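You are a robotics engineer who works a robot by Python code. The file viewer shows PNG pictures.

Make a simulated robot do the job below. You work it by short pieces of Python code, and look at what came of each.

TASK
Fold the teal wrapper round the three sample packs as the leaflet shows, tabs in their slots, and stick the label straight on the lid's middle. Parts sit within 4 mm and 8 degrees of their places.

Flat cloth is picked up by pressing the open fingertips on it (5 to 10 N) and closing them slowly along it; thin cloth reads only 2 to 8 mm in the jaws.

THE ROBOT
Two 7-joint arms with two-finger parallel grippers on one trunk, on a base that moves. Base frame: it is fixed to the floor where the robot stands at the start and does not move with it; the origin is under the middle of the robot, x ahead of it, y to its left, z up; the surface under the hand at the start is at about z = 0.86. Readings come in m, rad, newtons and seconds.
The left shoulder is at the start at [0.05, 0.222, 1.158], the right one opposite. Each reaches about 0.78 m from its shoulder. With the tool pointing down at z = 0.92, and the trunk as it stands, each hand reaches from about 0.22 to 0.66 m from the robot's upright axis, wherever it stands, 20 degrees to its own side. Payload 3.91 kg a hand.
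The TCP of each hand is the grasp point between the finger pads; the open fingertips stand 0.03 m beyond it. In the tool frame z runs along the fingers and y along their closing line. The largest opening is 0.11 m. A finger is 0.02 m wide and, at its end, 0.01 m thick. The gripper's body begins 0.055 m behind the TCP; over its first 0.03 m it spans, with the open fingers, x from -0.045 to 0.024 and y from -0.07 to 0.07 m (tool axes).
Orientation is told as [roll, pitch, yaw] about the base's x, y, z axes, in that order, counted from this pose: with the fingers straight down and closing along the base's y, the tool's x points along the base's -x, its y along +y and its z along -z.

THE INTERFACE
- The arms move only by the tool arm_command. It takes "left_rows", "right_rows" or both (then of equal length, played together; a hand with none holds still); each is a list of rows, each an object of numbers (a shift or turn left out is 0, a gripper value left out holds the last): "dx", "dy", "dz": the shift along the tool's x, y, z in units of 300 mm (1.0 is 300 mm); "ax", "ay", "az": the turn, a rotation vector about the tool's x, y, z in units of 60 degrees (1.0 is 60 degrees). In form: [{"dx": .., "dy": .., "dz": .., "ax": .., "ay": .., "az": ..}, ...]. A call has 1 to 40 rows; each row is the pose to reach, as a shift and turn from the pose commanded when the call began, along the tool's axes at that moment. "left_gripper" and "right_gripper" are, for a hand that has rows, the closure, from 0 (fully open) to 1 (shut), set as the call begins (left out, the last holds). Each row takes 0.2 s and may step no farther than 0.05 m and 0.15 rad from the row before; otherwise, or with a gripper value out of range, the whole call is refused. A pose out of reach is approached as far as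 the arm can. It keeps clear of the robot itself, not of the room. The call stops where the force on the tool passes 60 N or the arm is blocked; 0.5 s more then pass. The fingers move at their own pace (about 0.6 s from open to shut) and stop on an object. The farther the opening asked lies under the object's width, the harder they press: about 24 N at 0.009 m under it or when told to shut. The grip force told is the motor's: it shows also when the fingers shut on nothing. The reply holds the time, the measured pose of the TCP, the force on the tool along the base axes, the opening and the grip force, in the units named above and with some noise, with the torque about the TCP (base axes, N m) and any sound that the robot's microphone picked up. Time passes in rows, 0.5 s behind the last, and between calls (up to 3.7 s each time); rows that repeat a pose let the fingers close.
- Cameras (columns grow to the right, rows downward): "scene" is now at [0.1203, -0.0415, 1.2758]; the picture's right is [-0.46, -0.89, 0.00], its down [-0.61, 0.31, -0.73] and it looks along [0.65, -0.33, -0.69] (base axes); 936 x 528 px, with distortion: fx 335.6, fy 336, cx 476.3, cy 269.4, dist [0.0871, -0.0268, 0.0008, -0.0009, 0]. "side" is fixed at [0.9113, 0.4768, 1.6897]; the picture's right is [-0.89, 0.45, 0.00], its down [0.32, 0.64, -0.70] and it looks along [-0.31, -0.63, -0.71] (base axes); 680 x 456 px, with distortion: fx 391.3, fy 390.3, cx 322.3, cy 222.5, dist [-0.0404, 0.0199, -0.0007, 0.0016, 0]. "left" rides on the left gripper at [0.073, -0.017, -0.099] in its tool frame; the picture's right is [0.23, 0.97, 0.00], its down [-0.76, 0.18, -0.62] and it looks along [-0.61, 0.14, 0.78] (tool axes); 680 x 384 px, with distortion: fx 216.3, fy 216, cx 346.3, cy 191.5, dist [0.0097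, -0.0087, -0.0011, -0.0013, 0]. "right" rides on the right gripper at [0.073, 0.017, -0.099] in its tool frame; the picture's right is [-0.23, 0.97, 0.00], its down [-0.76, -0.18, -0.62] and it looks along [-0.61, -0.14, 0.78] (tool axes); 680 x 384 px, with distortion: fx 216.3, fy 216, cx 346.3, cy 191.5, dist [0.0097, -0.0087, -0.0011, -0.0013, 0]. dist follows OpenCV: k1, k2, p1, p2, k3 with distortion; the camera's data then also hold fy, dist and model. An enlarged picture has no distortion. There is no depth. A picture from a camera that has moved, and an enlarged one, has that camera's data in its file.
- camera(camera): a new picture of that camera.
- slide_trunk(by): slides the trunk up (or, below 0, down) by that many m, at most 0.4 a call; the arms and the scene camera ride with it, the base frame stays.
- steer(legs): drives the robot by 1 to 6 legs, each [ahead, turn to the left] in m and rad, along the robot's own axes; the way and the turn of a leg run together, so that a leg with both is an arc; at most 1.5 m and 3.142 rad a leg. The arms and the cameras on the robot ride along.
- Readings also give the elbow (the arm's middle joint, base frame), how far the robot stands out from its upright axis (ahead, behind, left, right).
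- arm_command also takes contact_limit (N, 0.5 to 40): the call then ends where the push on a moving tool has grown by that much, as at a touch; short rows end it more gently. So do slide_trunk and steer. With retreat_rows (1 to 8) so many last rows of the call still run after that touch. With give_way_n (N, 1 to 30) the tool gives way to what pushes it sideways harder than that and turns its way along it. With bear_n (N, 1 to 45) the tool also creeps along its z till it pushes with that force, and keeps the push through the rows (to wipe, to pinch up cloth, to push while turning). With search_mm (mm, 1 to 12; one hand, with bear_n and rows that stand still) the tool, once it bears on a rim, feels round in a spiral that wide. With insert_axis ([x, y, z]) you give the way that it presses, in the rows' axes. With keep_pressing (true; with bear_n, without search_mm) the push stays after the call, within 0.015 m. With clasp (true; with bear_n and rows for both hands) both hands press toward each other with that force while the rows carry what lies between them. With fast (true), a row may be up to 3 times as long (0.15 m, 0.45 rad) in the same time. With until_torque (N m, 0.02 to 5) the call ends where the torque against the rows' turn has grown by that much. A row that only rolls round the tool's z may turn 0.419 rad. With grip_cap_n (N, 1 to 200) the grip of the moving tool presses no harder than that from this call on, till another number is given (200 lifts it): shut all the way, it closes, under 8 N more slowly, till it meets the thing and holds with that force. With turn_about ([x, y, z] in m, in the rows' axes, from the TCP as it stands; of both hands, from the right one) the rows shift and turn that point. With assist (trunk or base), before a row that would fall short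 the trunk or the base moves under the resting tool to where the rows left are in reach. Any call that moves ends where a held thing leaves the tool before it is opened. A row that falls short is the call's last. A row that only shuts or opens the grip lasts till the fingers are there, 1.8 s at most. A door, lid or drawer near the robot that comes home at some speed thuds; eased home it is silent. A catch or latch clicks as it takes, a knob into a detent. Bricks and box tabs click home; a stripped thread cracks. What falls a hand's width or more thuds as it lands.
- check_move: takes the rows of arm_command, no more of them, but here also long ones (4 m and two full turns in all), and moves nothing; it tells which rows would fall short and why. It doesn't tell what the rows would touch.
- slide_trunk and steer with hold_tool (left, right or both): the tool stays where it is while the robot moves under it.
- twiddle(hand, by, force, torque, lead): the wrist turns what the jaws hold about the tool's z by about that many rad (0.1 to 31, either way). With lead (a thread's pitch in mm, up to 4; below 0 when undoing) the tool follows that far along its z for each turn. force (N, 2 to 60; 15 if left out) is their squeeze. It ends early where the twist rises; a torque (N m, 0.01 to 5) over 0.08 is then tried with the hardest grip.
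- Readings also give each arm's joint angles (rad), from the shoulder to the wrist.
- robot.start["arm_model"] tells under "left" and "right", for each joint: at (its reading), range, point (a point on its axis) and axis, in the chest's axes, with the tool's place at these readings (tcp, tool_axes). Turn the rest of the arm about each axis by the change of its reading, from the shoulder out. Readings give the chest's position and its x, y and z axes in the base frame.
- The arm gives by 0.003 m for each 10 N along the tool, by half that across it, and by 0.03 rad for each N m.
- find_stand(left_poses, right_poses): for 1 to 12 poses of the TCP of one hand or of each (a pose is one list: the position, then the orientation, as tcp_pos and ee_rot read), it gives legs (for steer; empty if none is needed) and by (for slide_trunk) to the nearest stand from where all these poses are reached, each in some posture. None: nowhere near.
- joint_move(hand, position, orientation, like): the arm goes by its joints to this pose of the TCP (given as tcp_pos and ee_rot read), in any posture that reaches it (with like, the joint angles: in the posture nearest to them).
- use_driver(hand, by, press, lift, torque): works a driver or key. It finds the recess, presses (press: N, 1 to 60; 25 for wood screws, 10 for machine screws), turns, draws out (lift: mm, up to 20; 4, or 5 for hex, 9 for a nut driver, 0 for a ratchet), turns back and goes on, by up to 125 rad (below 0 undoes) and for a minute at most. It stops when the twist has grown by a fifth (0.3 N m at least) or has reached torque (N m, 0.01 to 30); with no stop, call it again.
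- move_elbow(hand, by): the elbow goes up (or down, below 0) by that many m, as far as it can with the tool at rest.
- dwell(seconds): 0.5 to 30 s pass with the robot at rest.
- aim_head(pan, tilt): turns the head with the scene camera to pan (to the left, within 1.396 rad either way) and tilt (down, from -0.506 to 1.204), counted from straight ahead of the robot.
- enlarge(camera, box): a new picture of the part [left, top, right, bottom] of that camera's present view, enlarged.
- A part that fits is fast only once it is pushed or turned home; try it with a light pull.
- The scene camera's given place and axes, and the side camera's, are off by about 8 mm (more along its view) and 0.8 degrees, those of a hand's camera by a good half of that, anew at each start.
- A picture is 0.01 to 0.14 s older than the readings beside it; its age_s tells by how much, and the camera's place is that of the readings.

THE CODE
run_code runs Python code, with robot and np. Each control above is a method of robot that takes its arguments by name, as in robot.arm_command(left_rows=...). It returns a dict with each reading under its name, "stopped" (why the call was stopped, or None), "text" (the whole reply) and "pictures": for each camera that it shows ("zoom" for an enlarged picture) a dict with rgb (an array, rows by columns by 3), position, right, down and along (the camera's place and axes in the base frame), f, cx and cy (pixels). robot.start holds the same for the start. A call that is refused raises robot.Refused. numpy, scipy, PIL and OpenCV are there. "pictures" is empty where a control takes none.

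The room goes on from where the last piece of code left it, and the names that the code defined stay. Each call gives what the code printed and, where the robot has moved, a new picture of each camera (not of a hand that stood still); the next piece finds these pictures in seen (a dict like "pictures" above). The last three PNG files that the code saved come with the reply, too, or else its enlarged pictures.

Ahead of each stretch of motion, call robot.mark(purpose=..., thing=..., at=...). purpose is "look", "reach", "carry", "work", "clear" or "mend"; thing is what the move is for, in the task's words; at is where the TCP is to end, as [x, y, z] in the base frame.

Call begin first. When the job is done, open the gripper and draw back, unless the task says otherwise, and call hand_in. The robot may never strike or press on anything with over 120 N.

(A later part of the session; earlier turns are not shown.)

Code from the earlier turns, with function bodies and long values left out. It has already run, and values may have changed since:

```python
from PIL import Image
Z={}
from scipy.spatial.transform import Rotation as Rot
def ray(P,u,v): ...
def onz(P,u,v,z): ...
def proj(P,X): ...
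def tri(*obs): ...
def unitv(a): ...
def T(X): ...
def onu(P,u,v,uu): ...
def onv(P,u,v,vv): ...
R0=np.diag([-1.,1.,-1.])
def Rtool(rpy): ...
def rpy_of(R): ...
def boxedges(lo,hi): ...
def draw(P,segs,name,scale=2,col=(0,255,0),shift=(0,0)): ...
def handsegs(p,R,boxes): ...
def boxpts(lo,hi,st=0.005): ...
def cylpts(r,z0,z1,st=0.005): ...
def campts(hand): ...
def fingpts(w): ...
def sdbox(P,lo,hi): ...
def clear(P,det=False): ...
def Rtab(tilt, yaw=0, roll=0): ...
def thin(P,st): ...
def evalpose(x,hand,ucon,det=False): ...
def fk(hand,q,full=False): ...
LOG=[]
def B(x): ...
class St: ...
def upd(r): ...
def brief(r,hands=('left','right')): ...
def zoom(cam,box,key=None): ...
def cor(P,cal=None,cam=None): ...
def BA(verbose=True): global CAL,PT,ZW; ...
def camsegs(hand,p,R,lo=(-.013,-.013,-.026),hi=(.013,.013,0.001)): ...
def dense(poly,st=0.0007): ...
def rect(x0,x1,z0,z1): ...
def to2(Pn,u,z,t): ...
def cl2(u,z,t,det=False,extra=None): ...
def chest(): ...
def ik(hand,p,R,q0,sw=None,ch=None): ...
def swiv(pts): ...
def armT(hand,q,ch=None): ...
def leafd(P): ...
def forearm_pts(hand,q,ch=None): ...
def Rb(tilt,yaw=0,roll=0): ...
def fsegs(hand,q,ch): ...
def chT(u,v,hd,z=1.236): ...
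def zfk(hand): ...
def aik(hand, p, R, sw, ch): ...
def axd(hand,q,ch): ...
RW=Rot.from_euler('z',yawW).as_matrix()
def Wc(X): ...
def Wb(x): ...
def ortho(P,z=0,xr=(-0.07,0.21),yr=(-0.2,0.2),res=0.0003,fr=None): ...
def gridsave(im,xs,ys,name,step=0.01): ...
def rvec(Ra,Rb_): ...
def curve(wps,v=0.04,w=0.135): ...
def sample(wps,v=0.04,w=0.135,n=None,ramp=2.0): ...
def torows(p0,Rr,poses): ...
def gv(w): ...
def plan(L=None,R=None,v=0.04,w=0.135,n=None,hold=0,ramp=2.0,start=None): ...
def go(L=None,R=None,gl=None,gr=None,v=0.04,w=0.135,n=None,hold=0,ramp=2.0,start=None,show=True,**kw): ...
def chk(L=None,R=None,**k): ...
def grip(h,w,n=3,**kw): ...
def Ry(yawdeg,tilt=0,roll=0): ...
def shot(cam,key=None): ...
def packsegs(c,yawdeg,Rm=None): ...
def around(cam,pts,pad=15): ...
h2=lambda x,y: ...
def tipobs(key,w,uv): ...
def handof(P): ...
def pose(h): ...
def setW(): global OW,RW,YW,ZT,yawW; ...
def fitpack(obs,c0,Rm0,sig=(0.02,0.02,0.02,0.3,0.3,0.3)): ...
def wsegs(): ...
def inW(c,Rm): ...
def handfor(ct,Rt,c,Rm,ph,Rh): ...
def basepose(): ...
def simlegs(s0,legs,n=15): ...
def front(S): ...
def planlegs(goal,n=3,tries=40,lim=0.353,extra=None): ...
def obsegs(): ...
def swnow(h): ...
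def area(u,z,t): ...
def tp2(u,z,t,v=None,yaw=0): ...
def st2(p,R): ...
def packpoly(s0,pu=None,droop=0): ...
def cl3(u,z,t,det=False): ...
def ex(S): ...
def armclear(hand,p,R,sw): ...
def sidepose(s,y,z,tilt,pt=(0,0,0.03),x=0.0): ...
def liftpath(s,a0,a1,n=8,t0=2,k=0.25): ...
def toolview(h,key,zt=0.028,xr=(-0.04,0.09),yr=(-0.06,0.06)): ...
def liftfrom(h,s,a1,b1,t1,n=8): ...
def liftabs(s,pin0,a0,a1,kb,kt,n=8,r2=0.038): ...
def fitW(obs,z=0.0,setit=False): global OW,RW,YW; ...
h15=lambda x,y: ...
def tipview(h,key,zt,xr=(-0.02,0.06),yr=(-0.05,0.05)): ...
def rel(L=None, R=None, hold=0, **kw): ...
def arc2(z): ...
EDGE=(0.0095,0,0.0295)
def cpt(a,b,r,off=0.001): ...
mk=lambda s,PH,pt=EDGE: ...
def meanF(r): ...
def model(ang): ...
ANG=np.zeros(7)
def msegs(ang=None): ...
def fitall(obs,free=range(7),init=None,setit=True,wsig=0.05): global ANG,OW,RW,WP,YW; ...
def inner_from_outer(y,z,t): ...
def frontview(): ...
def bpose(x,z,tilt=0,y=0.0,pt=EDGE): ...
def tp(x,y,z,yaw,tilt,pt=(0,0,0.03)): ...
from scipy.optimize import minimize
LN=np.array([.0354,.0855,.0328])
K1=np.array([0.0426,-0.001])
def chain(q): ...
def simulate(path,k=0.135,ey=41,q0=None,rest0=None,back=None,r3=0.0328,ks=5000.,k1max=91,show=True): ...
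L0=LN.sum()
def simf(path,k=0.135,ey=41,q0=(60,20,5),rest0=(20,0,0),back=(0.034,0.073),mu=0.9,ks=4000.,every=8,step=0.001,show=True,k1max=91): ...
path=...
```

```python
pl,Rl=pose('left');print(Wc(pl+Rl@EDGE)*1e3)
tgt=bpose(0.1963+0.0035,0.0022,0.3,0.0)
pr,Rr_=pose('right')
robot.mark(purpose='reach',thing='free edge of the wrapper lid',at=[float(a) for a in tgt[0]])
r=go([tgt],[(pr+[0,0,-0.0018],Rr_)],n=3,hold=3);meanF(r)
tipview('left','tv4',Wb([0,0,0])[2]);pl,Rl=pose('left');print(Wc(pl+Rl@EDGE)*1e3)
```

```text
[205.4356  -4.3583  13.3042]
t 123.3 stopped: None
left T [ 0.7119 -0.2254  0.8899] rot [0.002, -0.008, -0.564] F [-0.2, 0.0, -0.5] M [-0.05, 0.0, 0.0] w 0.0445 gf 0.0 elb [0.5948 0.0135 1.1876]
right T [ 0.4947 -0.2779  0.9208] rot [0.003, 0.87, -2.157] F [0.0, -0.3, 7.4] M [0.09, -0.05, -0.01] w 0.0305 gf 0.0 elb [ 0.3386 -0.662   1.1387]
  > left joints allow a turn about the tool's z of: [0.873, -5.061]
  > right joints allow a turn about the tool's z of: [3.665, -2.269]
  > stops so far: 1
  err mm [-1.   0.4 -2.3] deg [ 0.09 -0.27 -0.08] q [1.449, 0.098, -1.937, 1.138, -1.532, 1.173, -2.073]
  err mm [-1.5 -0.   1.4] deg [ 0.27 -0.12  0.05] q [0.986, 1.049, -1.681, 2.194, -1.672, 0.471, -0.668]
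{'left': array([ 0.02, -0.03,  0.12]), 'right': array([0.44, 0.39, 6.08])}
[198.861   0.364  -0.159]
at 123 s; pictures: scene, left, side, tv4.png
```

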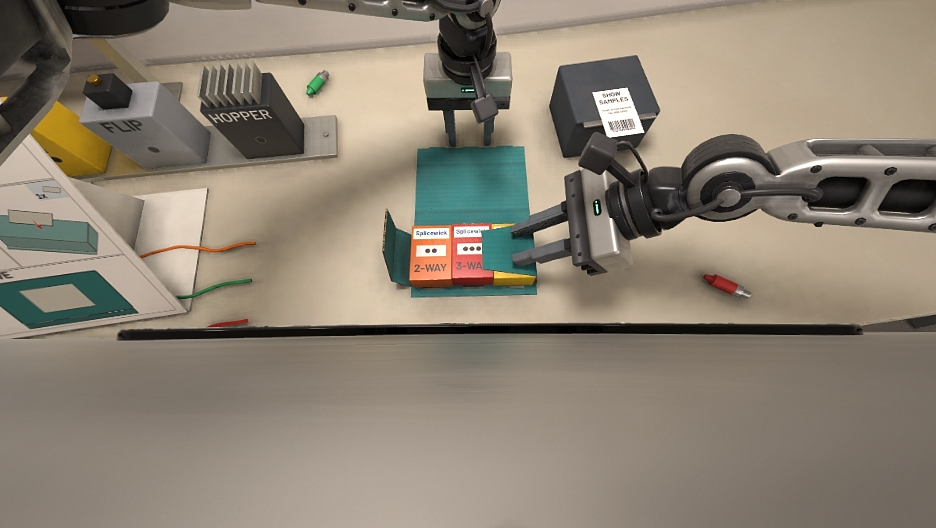

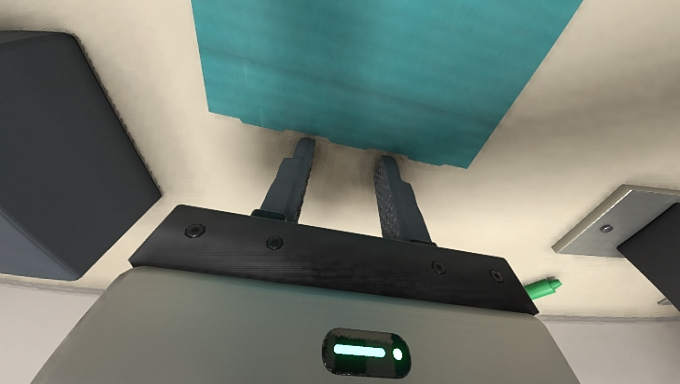

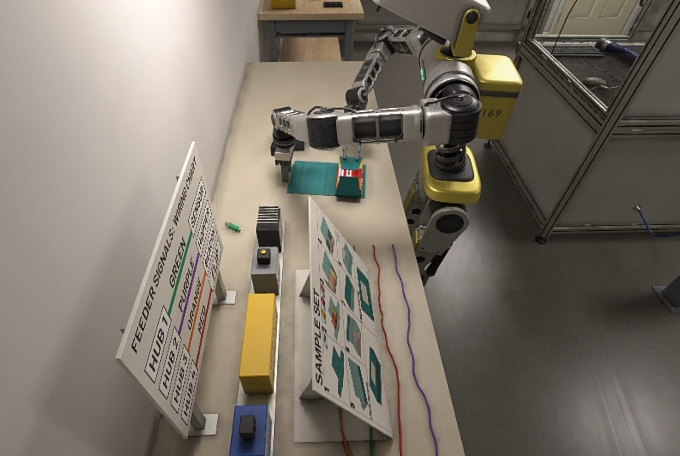

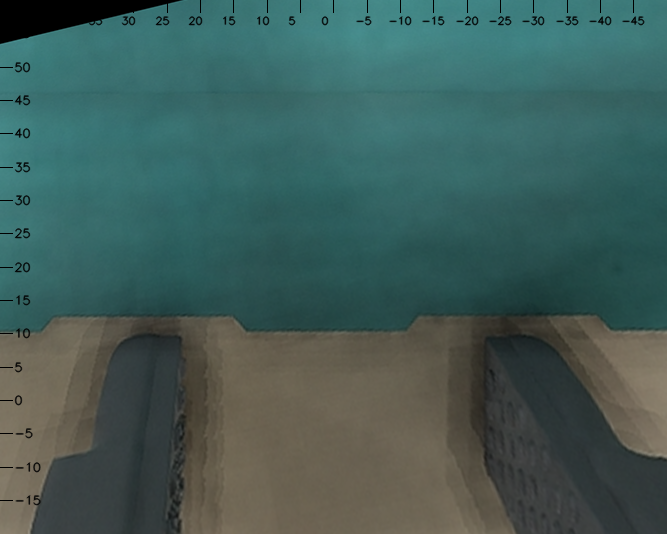

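```python
robot.mark(purpose='work',thing='back wall and lid of the wrapper',at=[float(a) for a in bpose(0.04,0.056,-25)[0]])
r=rel(L=[((-0.0010,0,0),),((-0.0022,0,0),),((-0.0032,0,0),),((-0.0038,0,0),)],hold=3,bear_n=1.0);meanF(r)
tipview('left','tv4',Wb([0,0,0])[2])
```

```text
t 124.9 stopped: None
left T [ 0.7092 -0.2243  0.8911] rot [0.001, -0.01, -0.564] F [0.9, -0.3, 3.5] M [-0.08, 0.06, 0.0] w 0.0444 gf 0.5 elb [0.5942 0.0165 1.1901]
  > left joints allow a turn about the tool's z of: [0.873, -5.061]
  > stops so far: 1
left tip W [206.2   0.1  -0.8] meanF W [ 1.73 -0.06  1.08]
{'left': array([ 1.73, -0.06,  1.08]), 'right': array([0.12, 0.13, 6.45])}
at 125 s; pictures: scene, side, tv4.png
```

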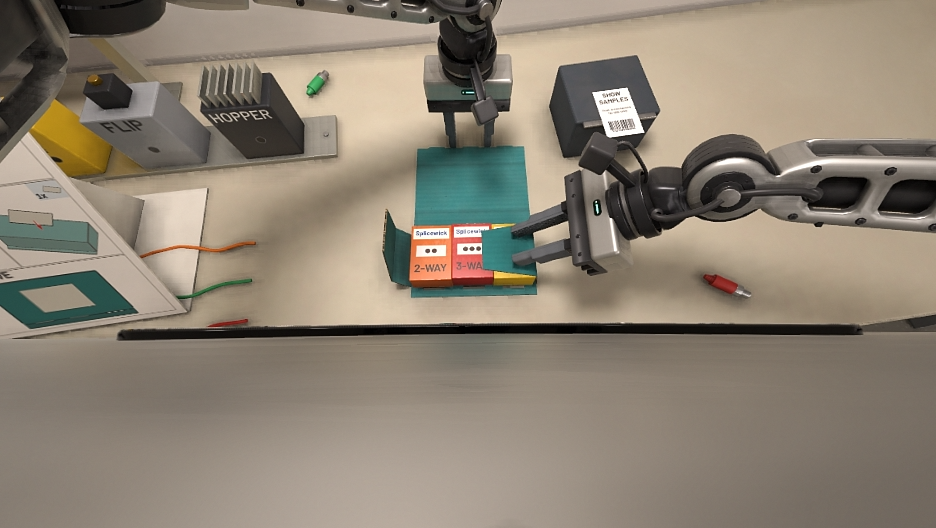

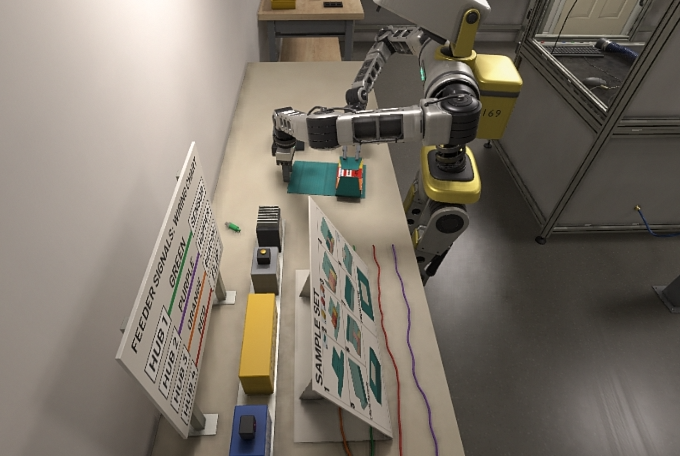

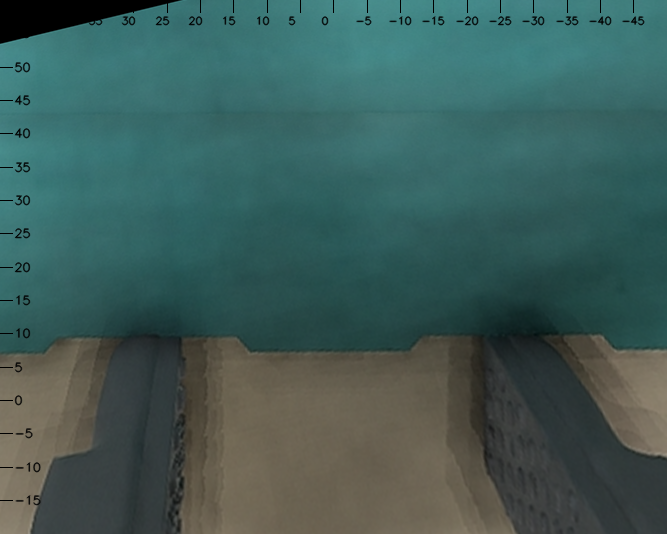

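```python
rows=[]
for th,tl in((0.3,0),(1.5,0),(4,0),(7.5,-2),(11.5,-6),(15.5,-11),(19,-15),(21,-17)):
    t=np.radians(th);rows.append(((-(0.0006+1.27*L0*(1-np.cos(t))),0,L0*np.sin(t)),tl,EDGE))
r=rel(L=rows,hold=2);meanF(r)
P=zoom('side',[270,130,380,204],'S10');Image.fromarray(P['rgb']).save('d1.png')
```

```text
t 127.0 stopped: None
left T [ 0.7054 -0.2241  0.9415] rot [0.001, 0.29, -0.567] F [0.6, -0.3, -0.2] M [-0.01, -0.01, 0.01] w 0.0448 gf 0.0 elb [ 0.5908 -0.0093  1.1973]
  > left joints allow a turn about the tool's z of: [0.698, -5.411]
  > stops so far: 1
left tip W [191.9   0.3  52.1] meanF W [-0.17  0.26  0.38]
{'left': array([-0.17,  0.26,  0.38]), 'right': array([-0.38,  0.04,  6.38])}
at 127 s; pictures: scene, left, side, d1.png
```

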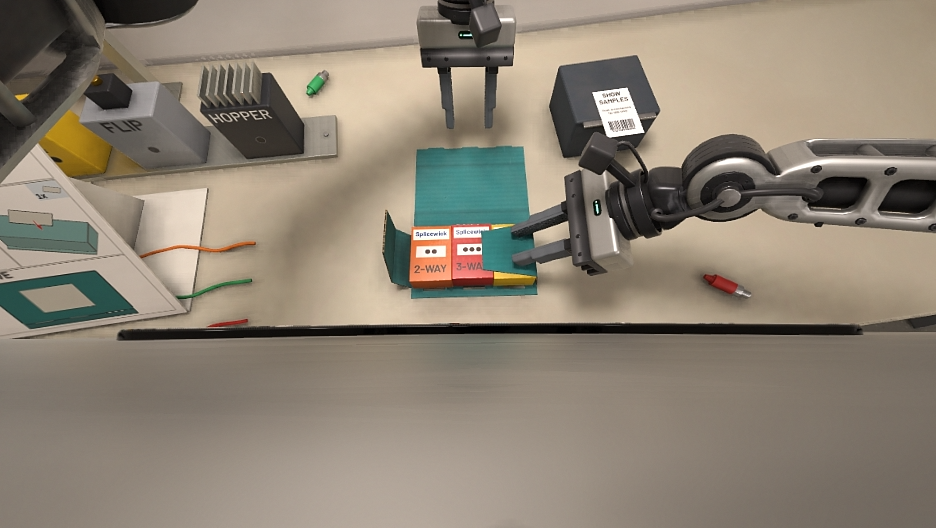

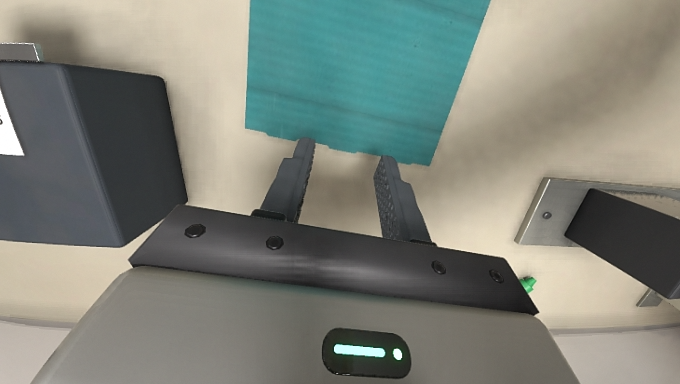

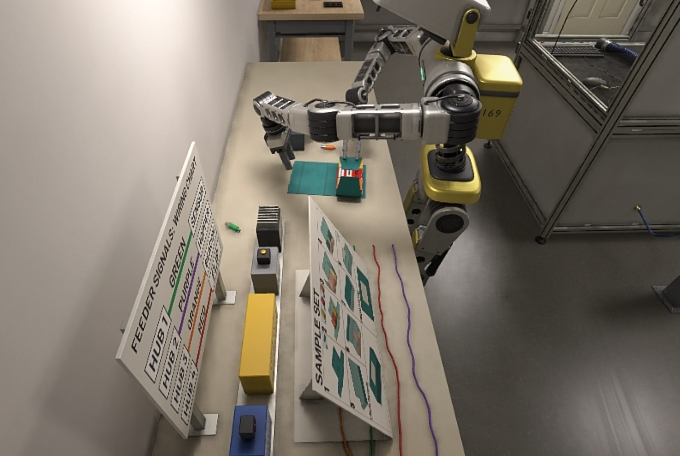

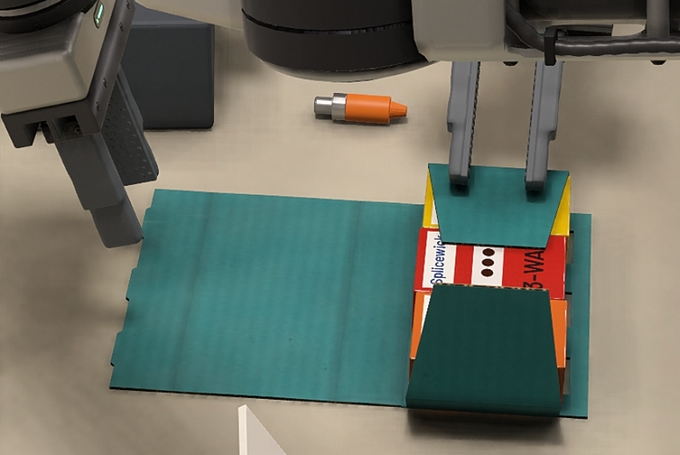

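```python
P=zoom('scene',[340,115,640,305],'D2')
draw(cor(Z['D2']),msegs(),'d0.png',1.5)
print(LOG[-1]['text'])
```

```text
clock: 127.0
left_tcp_pos: [0.545, -0.5008, 0.9415]
left_ee_rot: [0.001, 0.29, -0.567]
left_wrist_force: [0.6, -0.3, -0.2]
left_mean force: [-0.01, 0.31, 0.38]
left_wrist_torque: [-0.01, -0.01, 0.01]
left_gripper_width: 0.0448
left_gripper_force: 0.0
left_joint angles: [1.461, 0.024, -1.817, 0.88, -1.274, 1.503, -2.311]
left_elbow: [0.5317, -0.2577, 1.1973]
right_tcp_pos: [0.3312, -0.4608, 0.9208]
right_ee_rot: [0.002, 0.87, -2.159]
right_wrist_force: [0.1, -0.4, 7.2]
right_mean force: [-0.3, 0.24, 6.38]
right_wrist_torque: [0.12, -0.05, 0.02]
right_gripper_width: 0.0305
right_gripper_force: 0.1
right_joint angles: [0.986, 1.049, -1.681, 2.194, -1.672, 0.471, -0.668]
right_elbow: [0.0277, -0.7431, 1.1387]
left joints allow a turn about the tool's z of: [0.698, -5.411]
trunk travel left (down, up): [-0.475, 0.007]
robot x, y, heading: [0.1328, -0.2487, -0.58]
stands out: [0.598, 0.293, 0.293, 0.531]
chest position: [0.1289, -0.244, 1.2337]
chest axes: [[0.839, -0.5441, 0.0003], [0.5441, 0.839, 0.0], [-0.0002, 0.0001, 1.0]]
head pan, tilt: [-0.002, 1.182]
stops so far: 1
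at 127 s; pictures: d0.png
```

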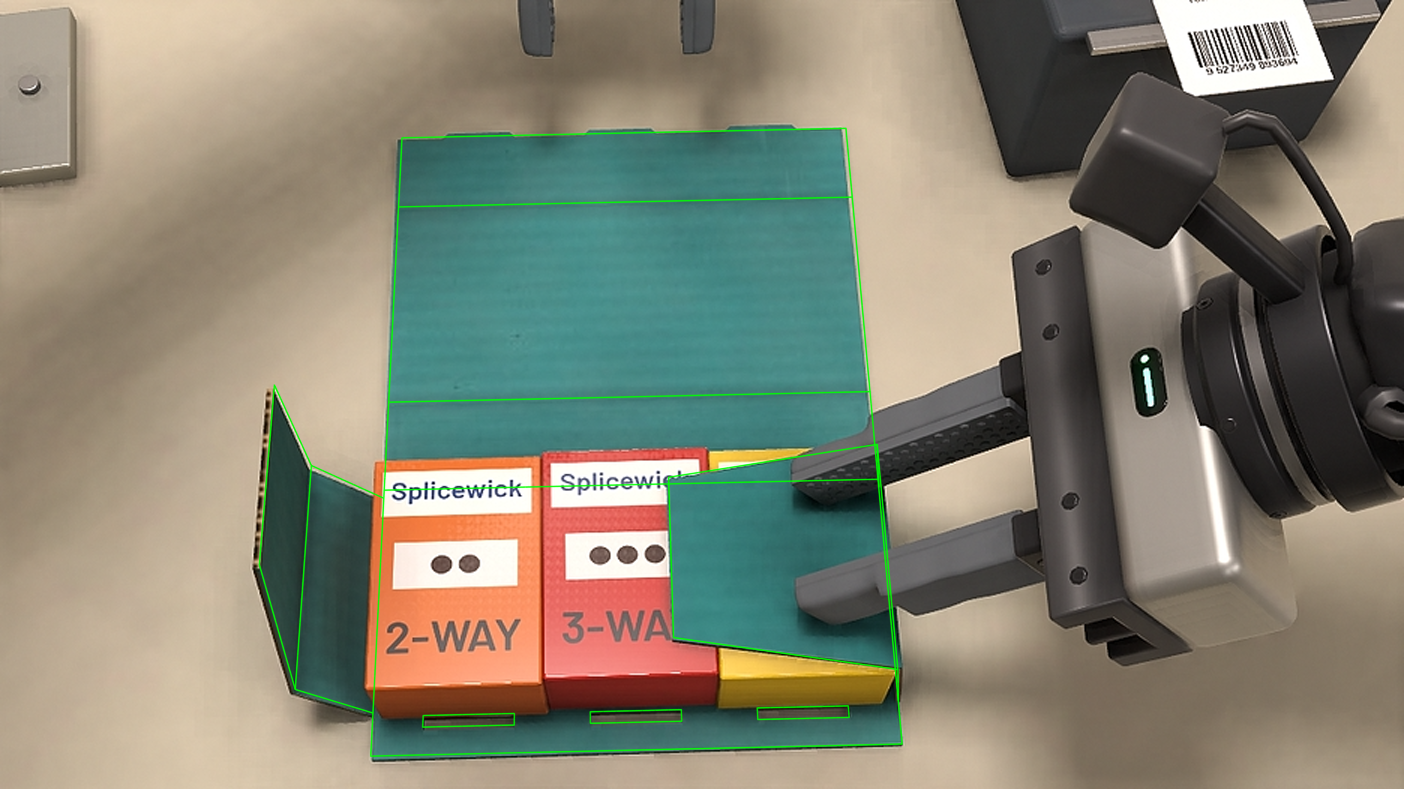

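```python
fitall({'D2':{'frontL':(248.5,506),'frontR':(602,496),'lidL':(265.3,92.3),'lidR':(561.5,85.7)}},free=[2],wsig=0.05)
tgt=bpose(0.1963+0.0025,0.0015,0.3,0.0)
pr,Rr_=pose('right')
robot.mark(purpose='mend',thing='free edge of the wrapper lid',at=[float(a) for a in tgt[0]])
r=go([bpose(0.198,0.025,-6),tgt],[(pr+[0,0,-0.001],Rr_)],n=6,hold=0);meanF(r)
r=rel(L=[((-0.0015,0,0),),((-0.003,0,0),),((-0.0042,0,0),)],hold=3,bear_n=1.2);meanF(r)
tipview('left','tv4',Wb([0,0,0.0017])[2])
```

```text
shift [ -3.  -12.5] yaw 1.28 ang [51.2 43.6 97.9 80.3  0.   0.   0. ] res [-0.7, 0.0, 0.2, -0.3, 0.3, 0.9, 0.2, -0.5]
t 128.6 stopped: None
left T [ 0.7123 -0.2231  0.8906] rot [0.002, -0.007, -0.552] F [-0.5, -0.6, -0.1] M [0.01, 0.04, 0.02] w 0.0448 gf 0.0 elb [0.5948 0.016  1.1905]
right T [ 0.4946 -0.278   0.9208] rot [0.002, 0.87, -2.159] F [0.9, 0.3, 7.1] M [0.07, -0.06, 0.02] w 0.0305 gf 0.0 elb [ 0.3386 -0.662   1.1387]
  > left joints allow a turn about the tool's z of: [0.873, -5.061]
  > right joints allow a turn about the tool's z of: [3.665, -2.269]
  > stops so far: 1
  err mm [-0.2  1.  -0.6] deg [ 0.1  -0.11  0.18] q [1.447, 0.105, -1.932, 1.147, -1.536, 1.178, -2.061]
  err mm [0.  0.1 1. ] deg [-0.  0. -0.] q [0.986, 1.049, -1.681, 2.194, -1.672, 0.471, -0.668]
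{}
t 130.0 stopped: None
left T [ 0.7092 -0.2244  0.8901] rot [-0.001, -0.011, -0.555] F [2.7, -1.4, 1.3] M [-0.01, -0.04, -0.03] w 0.0445 gf 0.3 elb [0.5934 0.0186 1.1914]
  > left joints allow a turn about the tool's z of: [0.873, -5.061]
  > stops so far: 1
left tip W [205.8   0.4  -0.5] meanF W [2.82 0.3  1.66]
{'left': array([2.82, 0.3 , 1.66]), 'right': array([-0.11, -0.2 ,  6.42])}
at 130 s; pictures: scene, left, side, tv4.png
```

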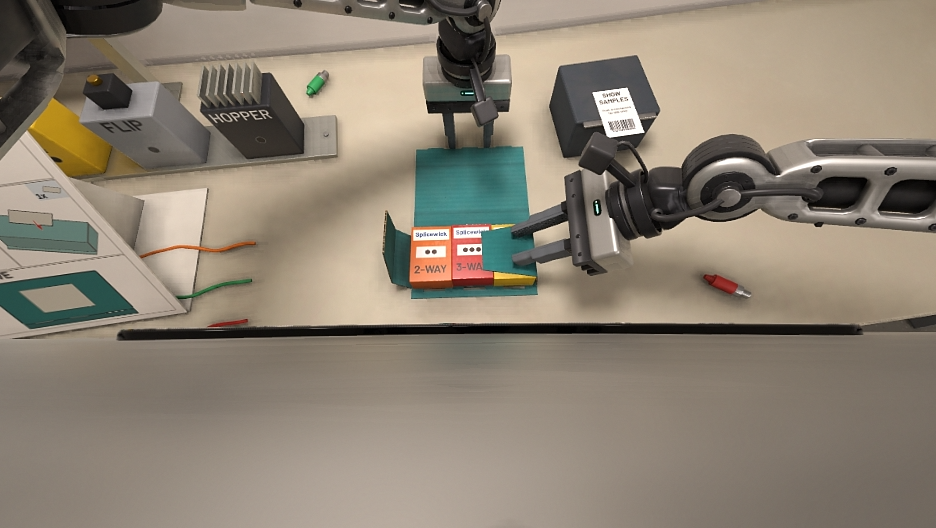

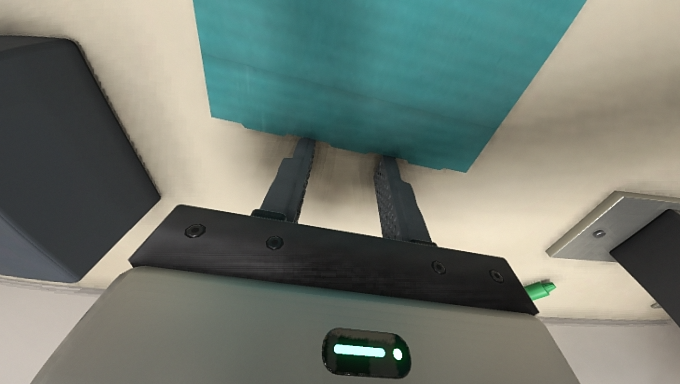

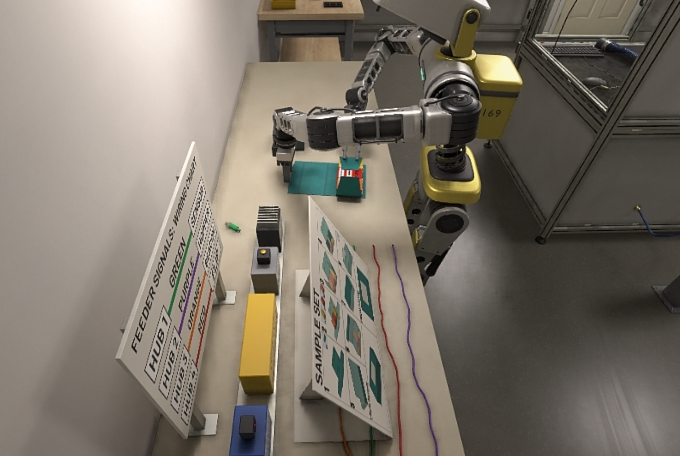

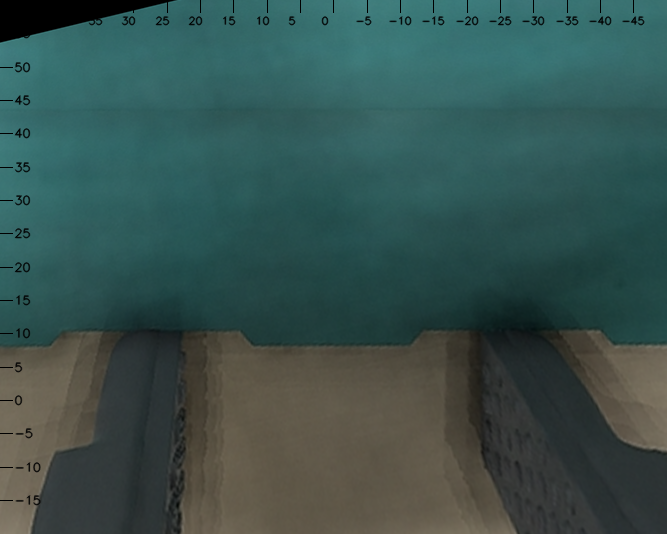

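```python
robot.mark(purpose='work',thing='back wall and lid of the wrapper',at=[float(a) for a in bpose(0.04,0.056,-25)[0]])
rows=[]
for th,pre in((0.1,0.0008),(0.8,0.0014),(2.5,0.0018),(5,0.002),(7,0.002)):
    t=np.radians(th);rows.append(((-(pre+1.5*L0*(1-np.cos(t))),0,L0*np.sin(t)),0,EDGE))
r=rel(L=rows,R=[((0,0,-0.0008),)]*5,hold=2);meanF(r)
P=zoom('side',[270,130,380,204],'S10');Image.fromarray(P['rgb']).save('d1.png')
```

```text
t 131.5 stopped: None
left T [ 0.7045 -0.2234  0.9089] rot [0.0, -0.014, -0.552] F [2.1, -2.0, 0.0] M [-0.04, -0.12, -0.01] w 0.0445 gf 0.7 elb [0.5975 0.027  1.2024]
right T [ 0.4952 -0.2791  0.9206] rot [0.003, 0.874, -2.155] F [-0.8, -0.3, 8.7] M [0.15, -0.04, -0.01] w 0.0305 gf 0.1 elb [ 0.3399 -0.6599  1.1419]
  > left joints allow a turn about the tool's z of: [0.873, -5.061]
  > right joints allow a turn about the tool's z of: [3.665, -2.269]
  > stops so far: 1
left tip W [203.1   2.3  18.1] meanF W [ 3.78  0.56 -0.06]
right tip W [  1.6 -55.6  41.5] meanF W [-0.01  0.28  8.5 ]
{'left': array([ 3.78,  0.56, -0.06]), 'right': array([-0.01,  0.28,  8.5 ])}
at 132 s; pictures: scene, left, side, d1.png
```

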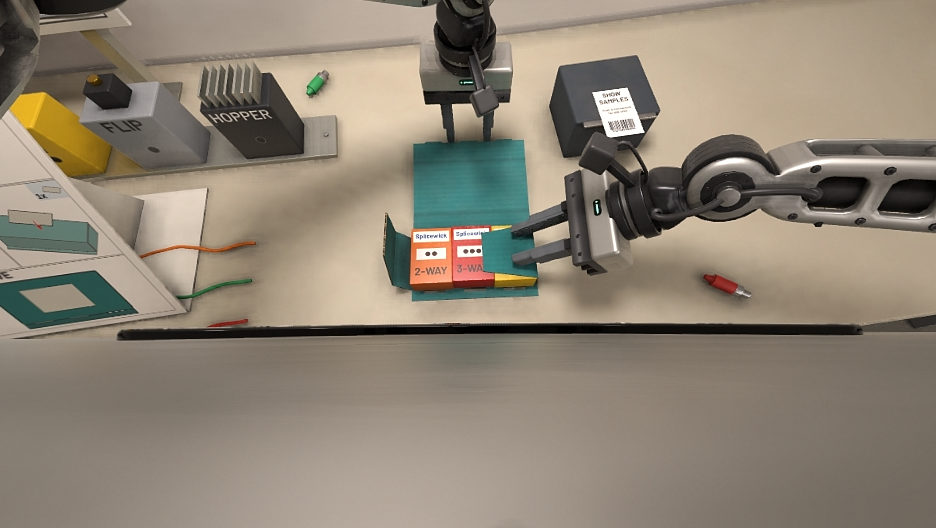

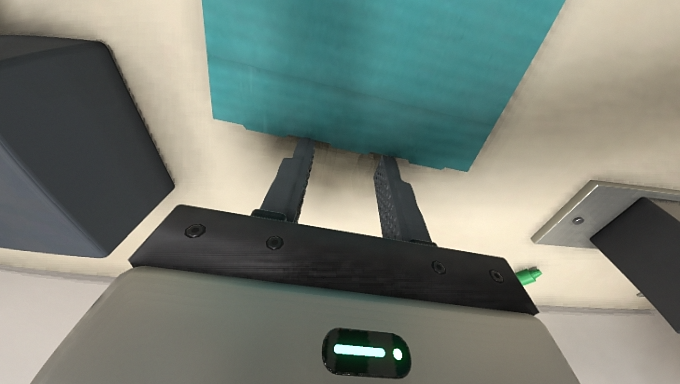

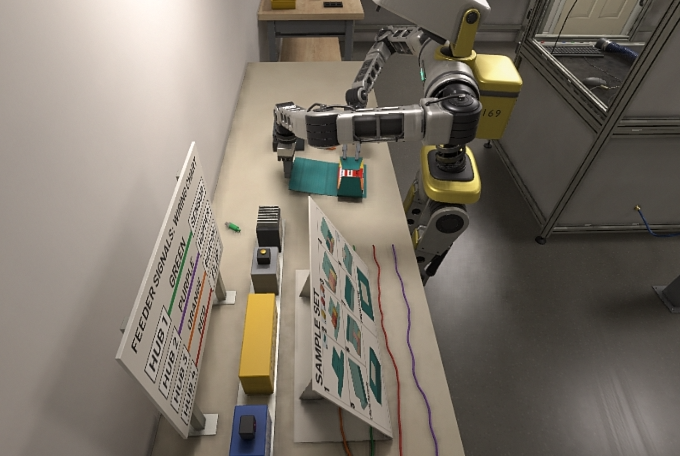

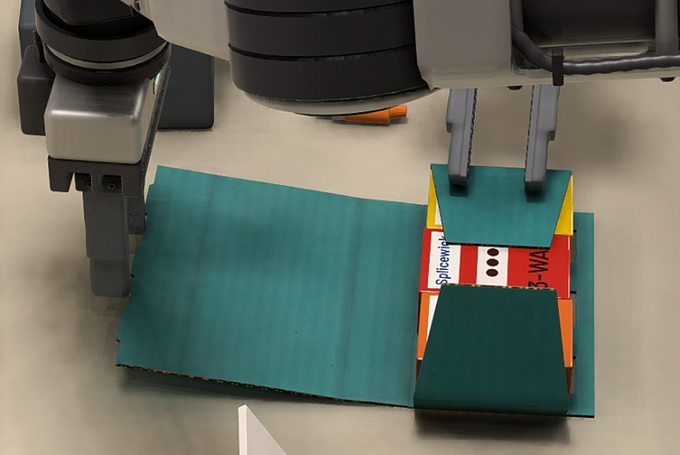

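```python
P=zoom('scene',[340,115,640,305],'D3')
Image.fromarray(P['rgb']).resize((1872,1052),Image.BICUBIC).crop((300,100,1300,1052)).save('d0.png');print(P['rgb'].shape)
```

```text
(526, 936, 3)
at 132 s; pictures: d0.png
```

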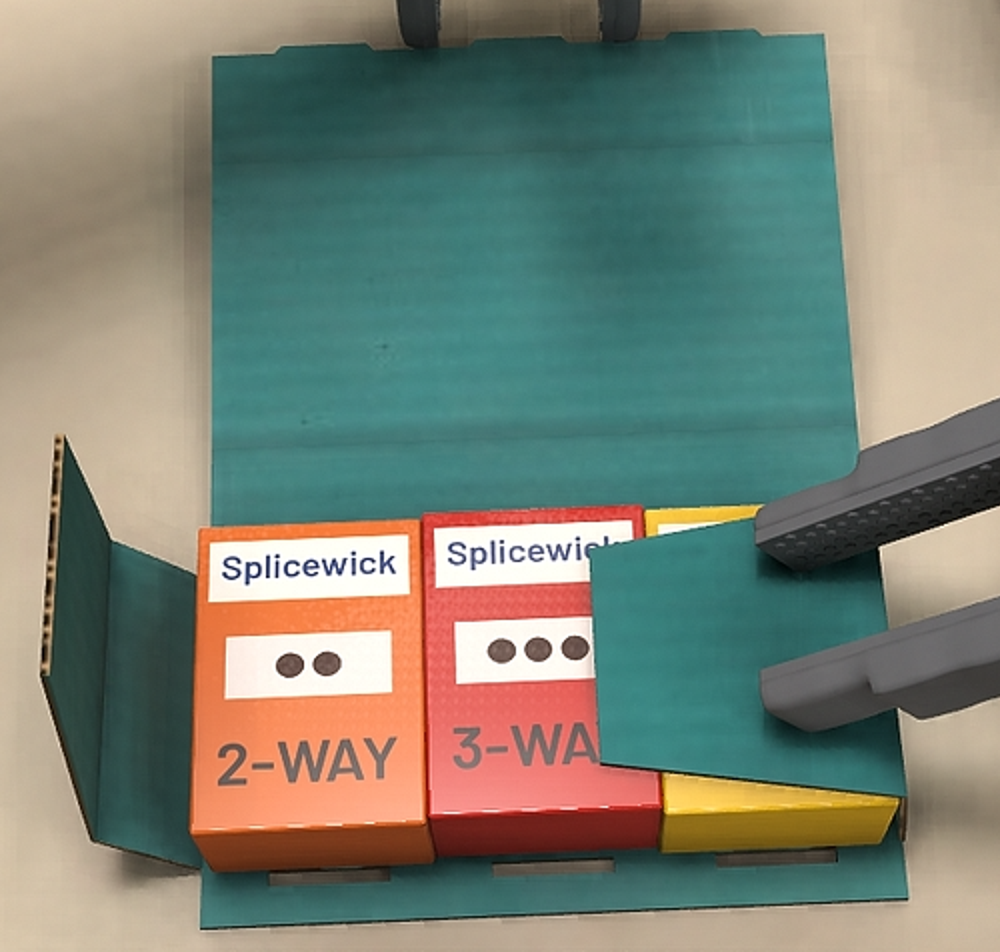

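```python
def px(X,Y,x0=300,y0=100,s=2): return ((X+x0+.5)/s-.5,(Y+y0+.5)/s-.5)
fitall({'D3':{'frontL':px(200,927),'frontR':px(908,897),'lidL':px(212,57),'lidR':px(825,35),'tRb':px(589,559),'tRf':px(600,762),'k2L':px(212,167),'k2R':px(834,141)}},free=[2,3,4,5,6],init={4:2,5:6,6:3})
frontview()
pl,Rl=pose('left');e0=Wc(pl+Rl@EDGE);print(e0*1e3)
def bp(x,z,t,y=None,pt=EDGE): return bpose(x,z,t,e0[1] if y is None else y,pt)
PB=[]
for th,tl in((11,-3),(16,-9),(21,-15),(27,-21)):
    t=np.radians(th);PB.append(bp(e0[0]-1.4*L0*(np.cos(np.radians(7))-np.cos(t)),e0[2]+L0*(np.sin(t)-np.sin(np.radians(7))),tl))
PB+=[bp(0.145,0.090,-25),bp(0.112,0.094,-22),bp(0.075,0.078,-18,0.002),bp(0.042,0.058,-15,0.003)]
print(robot.check_move(**plan(PB,v=0.018))['text'],len(plan(PB,v=0.018)['left_rows']))
```

```text
shift [ -5.3 -12.7] yaw 2.02 ang [51.2 43.6 98.9 83.  -7.  18.8 -1.1] res [-0.3, -0.5, 0.6, -0.3, -0.4, 0.3, 0.2, -0.1, -0.0, -2.2, 0.1, 2.7, 0.1, -0.7, -0.3, 0.6]
[195.8775  -0.1274  18.4558]
every row is in reach 14
at 132 s; pictures: scene, side, o1.png, c10.png
```

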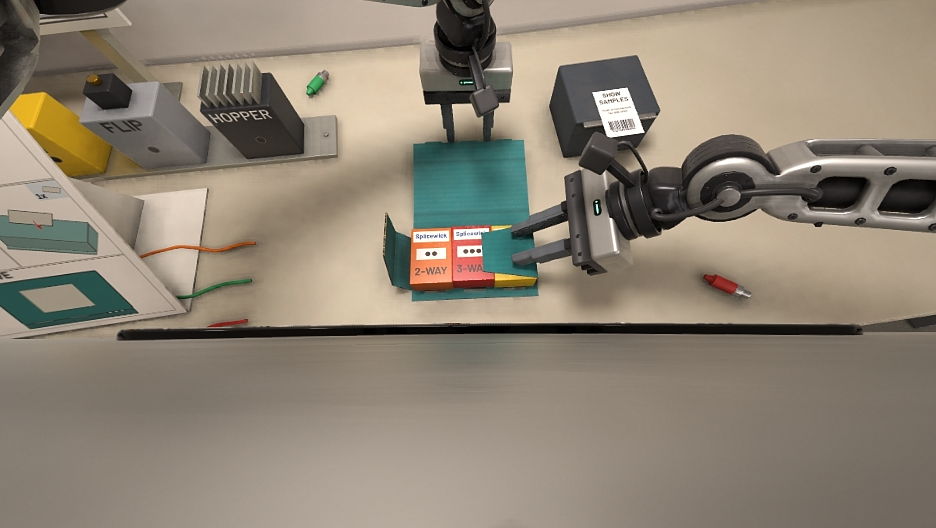

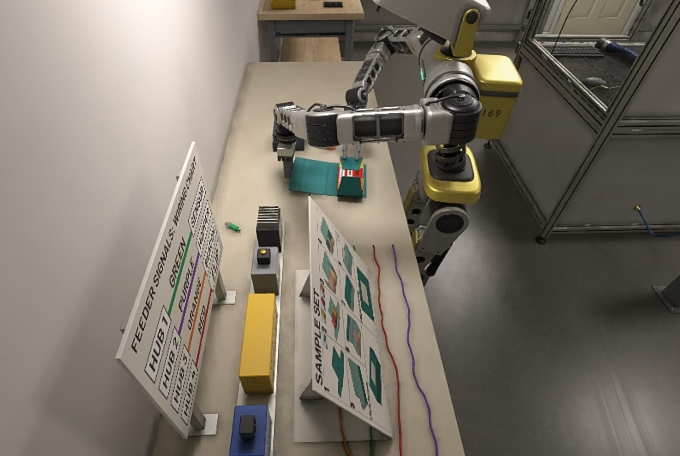

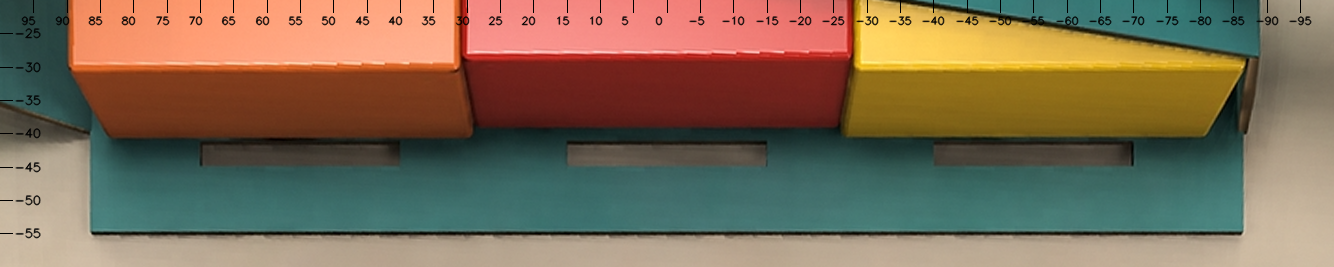

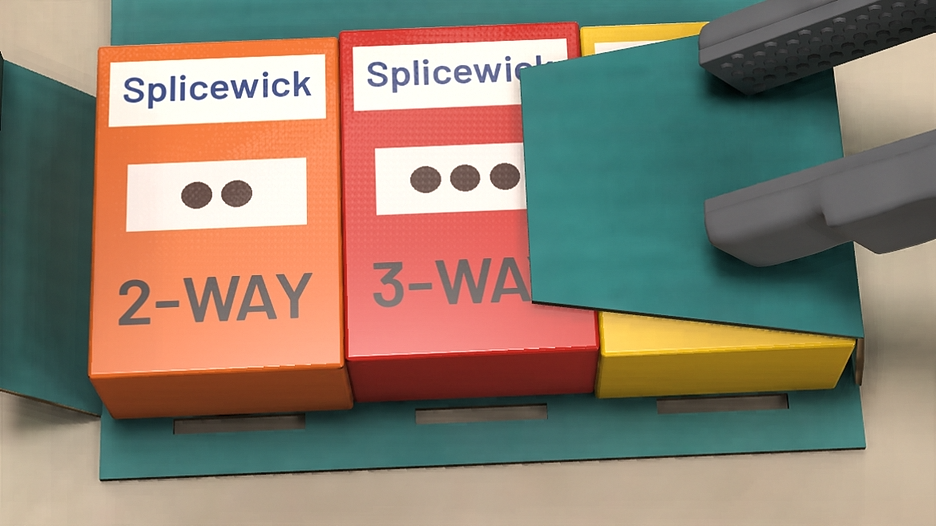

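```python
pr,Rr_=pose('right');print('A tip',Wc(pr+Rr_@[0,0,.03])*1e3)
PB[-1]=bp(0.044,0.058,-15,0.003)
r=go(PB,v=0.016,hold=2);meanF(r)
P=zoom('side',[290,120,400,194],'S10');Image.fromarray(P['rgb']).save('d1.png')
P=zoom('scene',[340,135,640,305],'D4');Image.fromarray(P['rgb']).save('d0.png')
```

```text
A tip [  3.0959 -55.5609  41.4539]
t 135.0 stopped: None
left T [ 0.5591 -0.2048  0.9455] rot [-0.003, 0.264, -0.539] F [-0.1, -0.1, 0.1] M [0.0, -0.02, 0.02] w 0.0445 gf 0.1 elb [0.5996 0.0649 1.2135]
  > left joints allow a turn about the tool's z of: [1.222, -5.236]
  > stops so far: 1
  err mm [-4.8 -2.1 -0. ] deg [-0.21  0.28  0.29] q [1.518, 0.271, -1.864, 1.707, -1.391, 1.302, -1.726]
{'left': array([-0.44, -0.2 , -0.14]), 'right': array([-0.06,  0.12,  8.43])}
at 135 s; pictures: scene, left, side, d1.png, d0.png
```

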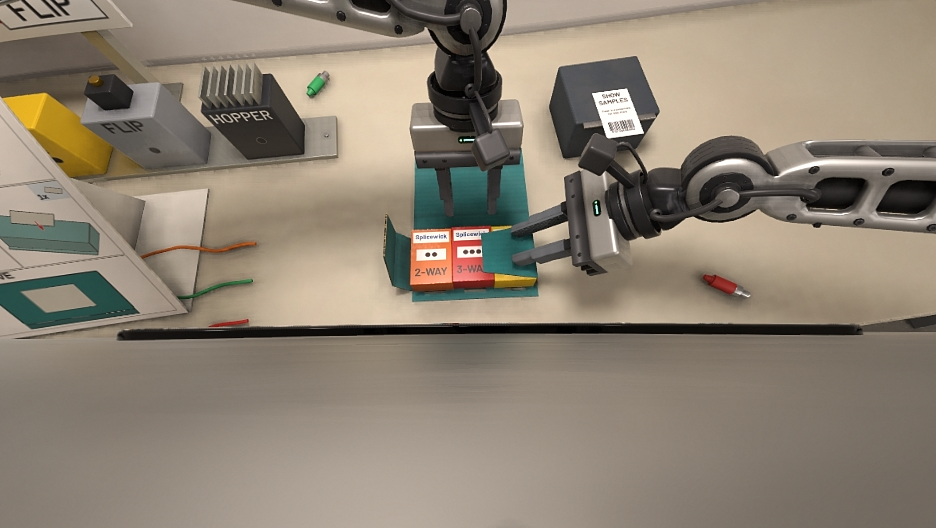

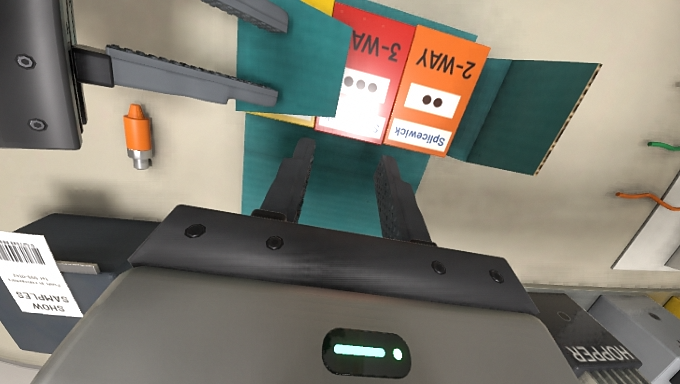

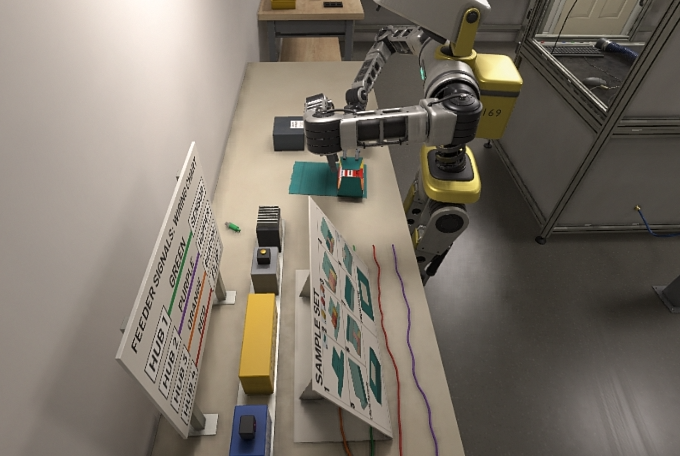

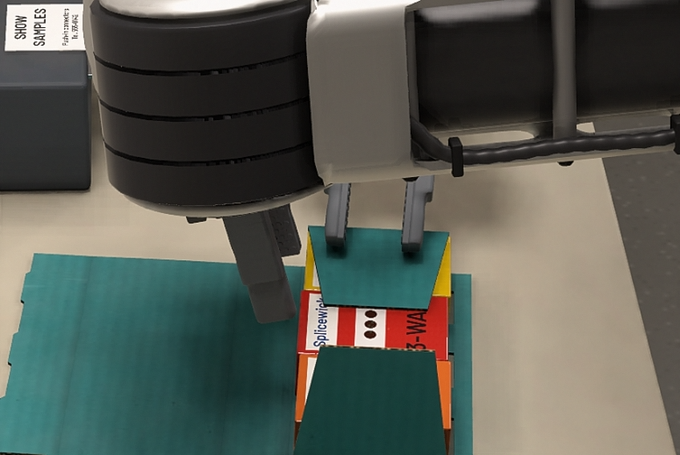

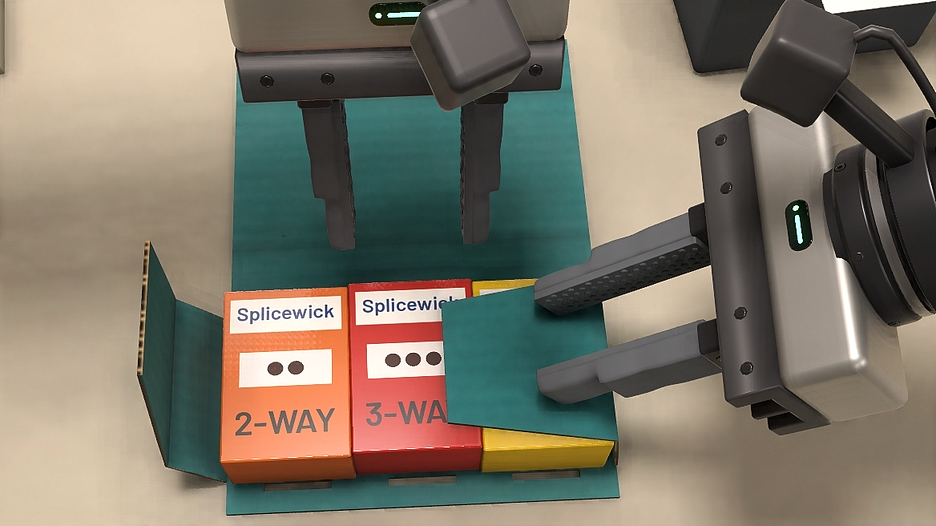

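```python
ANG[4:]=0
Image.fromarray(Z['D4']['rgb']).resize((1872,1052),Image.BICUBIC).crop((300,0,1300,1052)).save('d0.png')
fitall({'D4':{'frontL':(226,514),'frontR':(619.5,497),'tRb':(441.5,300),'tRf':(447,423),'lidR':(567,39.5)}},free=[2,3])
draw(cor(Z['D4']),msegs(),'d0.png',1.5)
```

```text
shift [ -6.3 -12.8] yaw 2.15 ang [51.2 43.6 99.3 77.9  0.   0.   0. ] res [-0.7, 0.3, 0.5, 0.0, -0.5, 1.5, 0.5, -1.9, 0.3, 0.1]
at 135 s; pictures: d0.png
```

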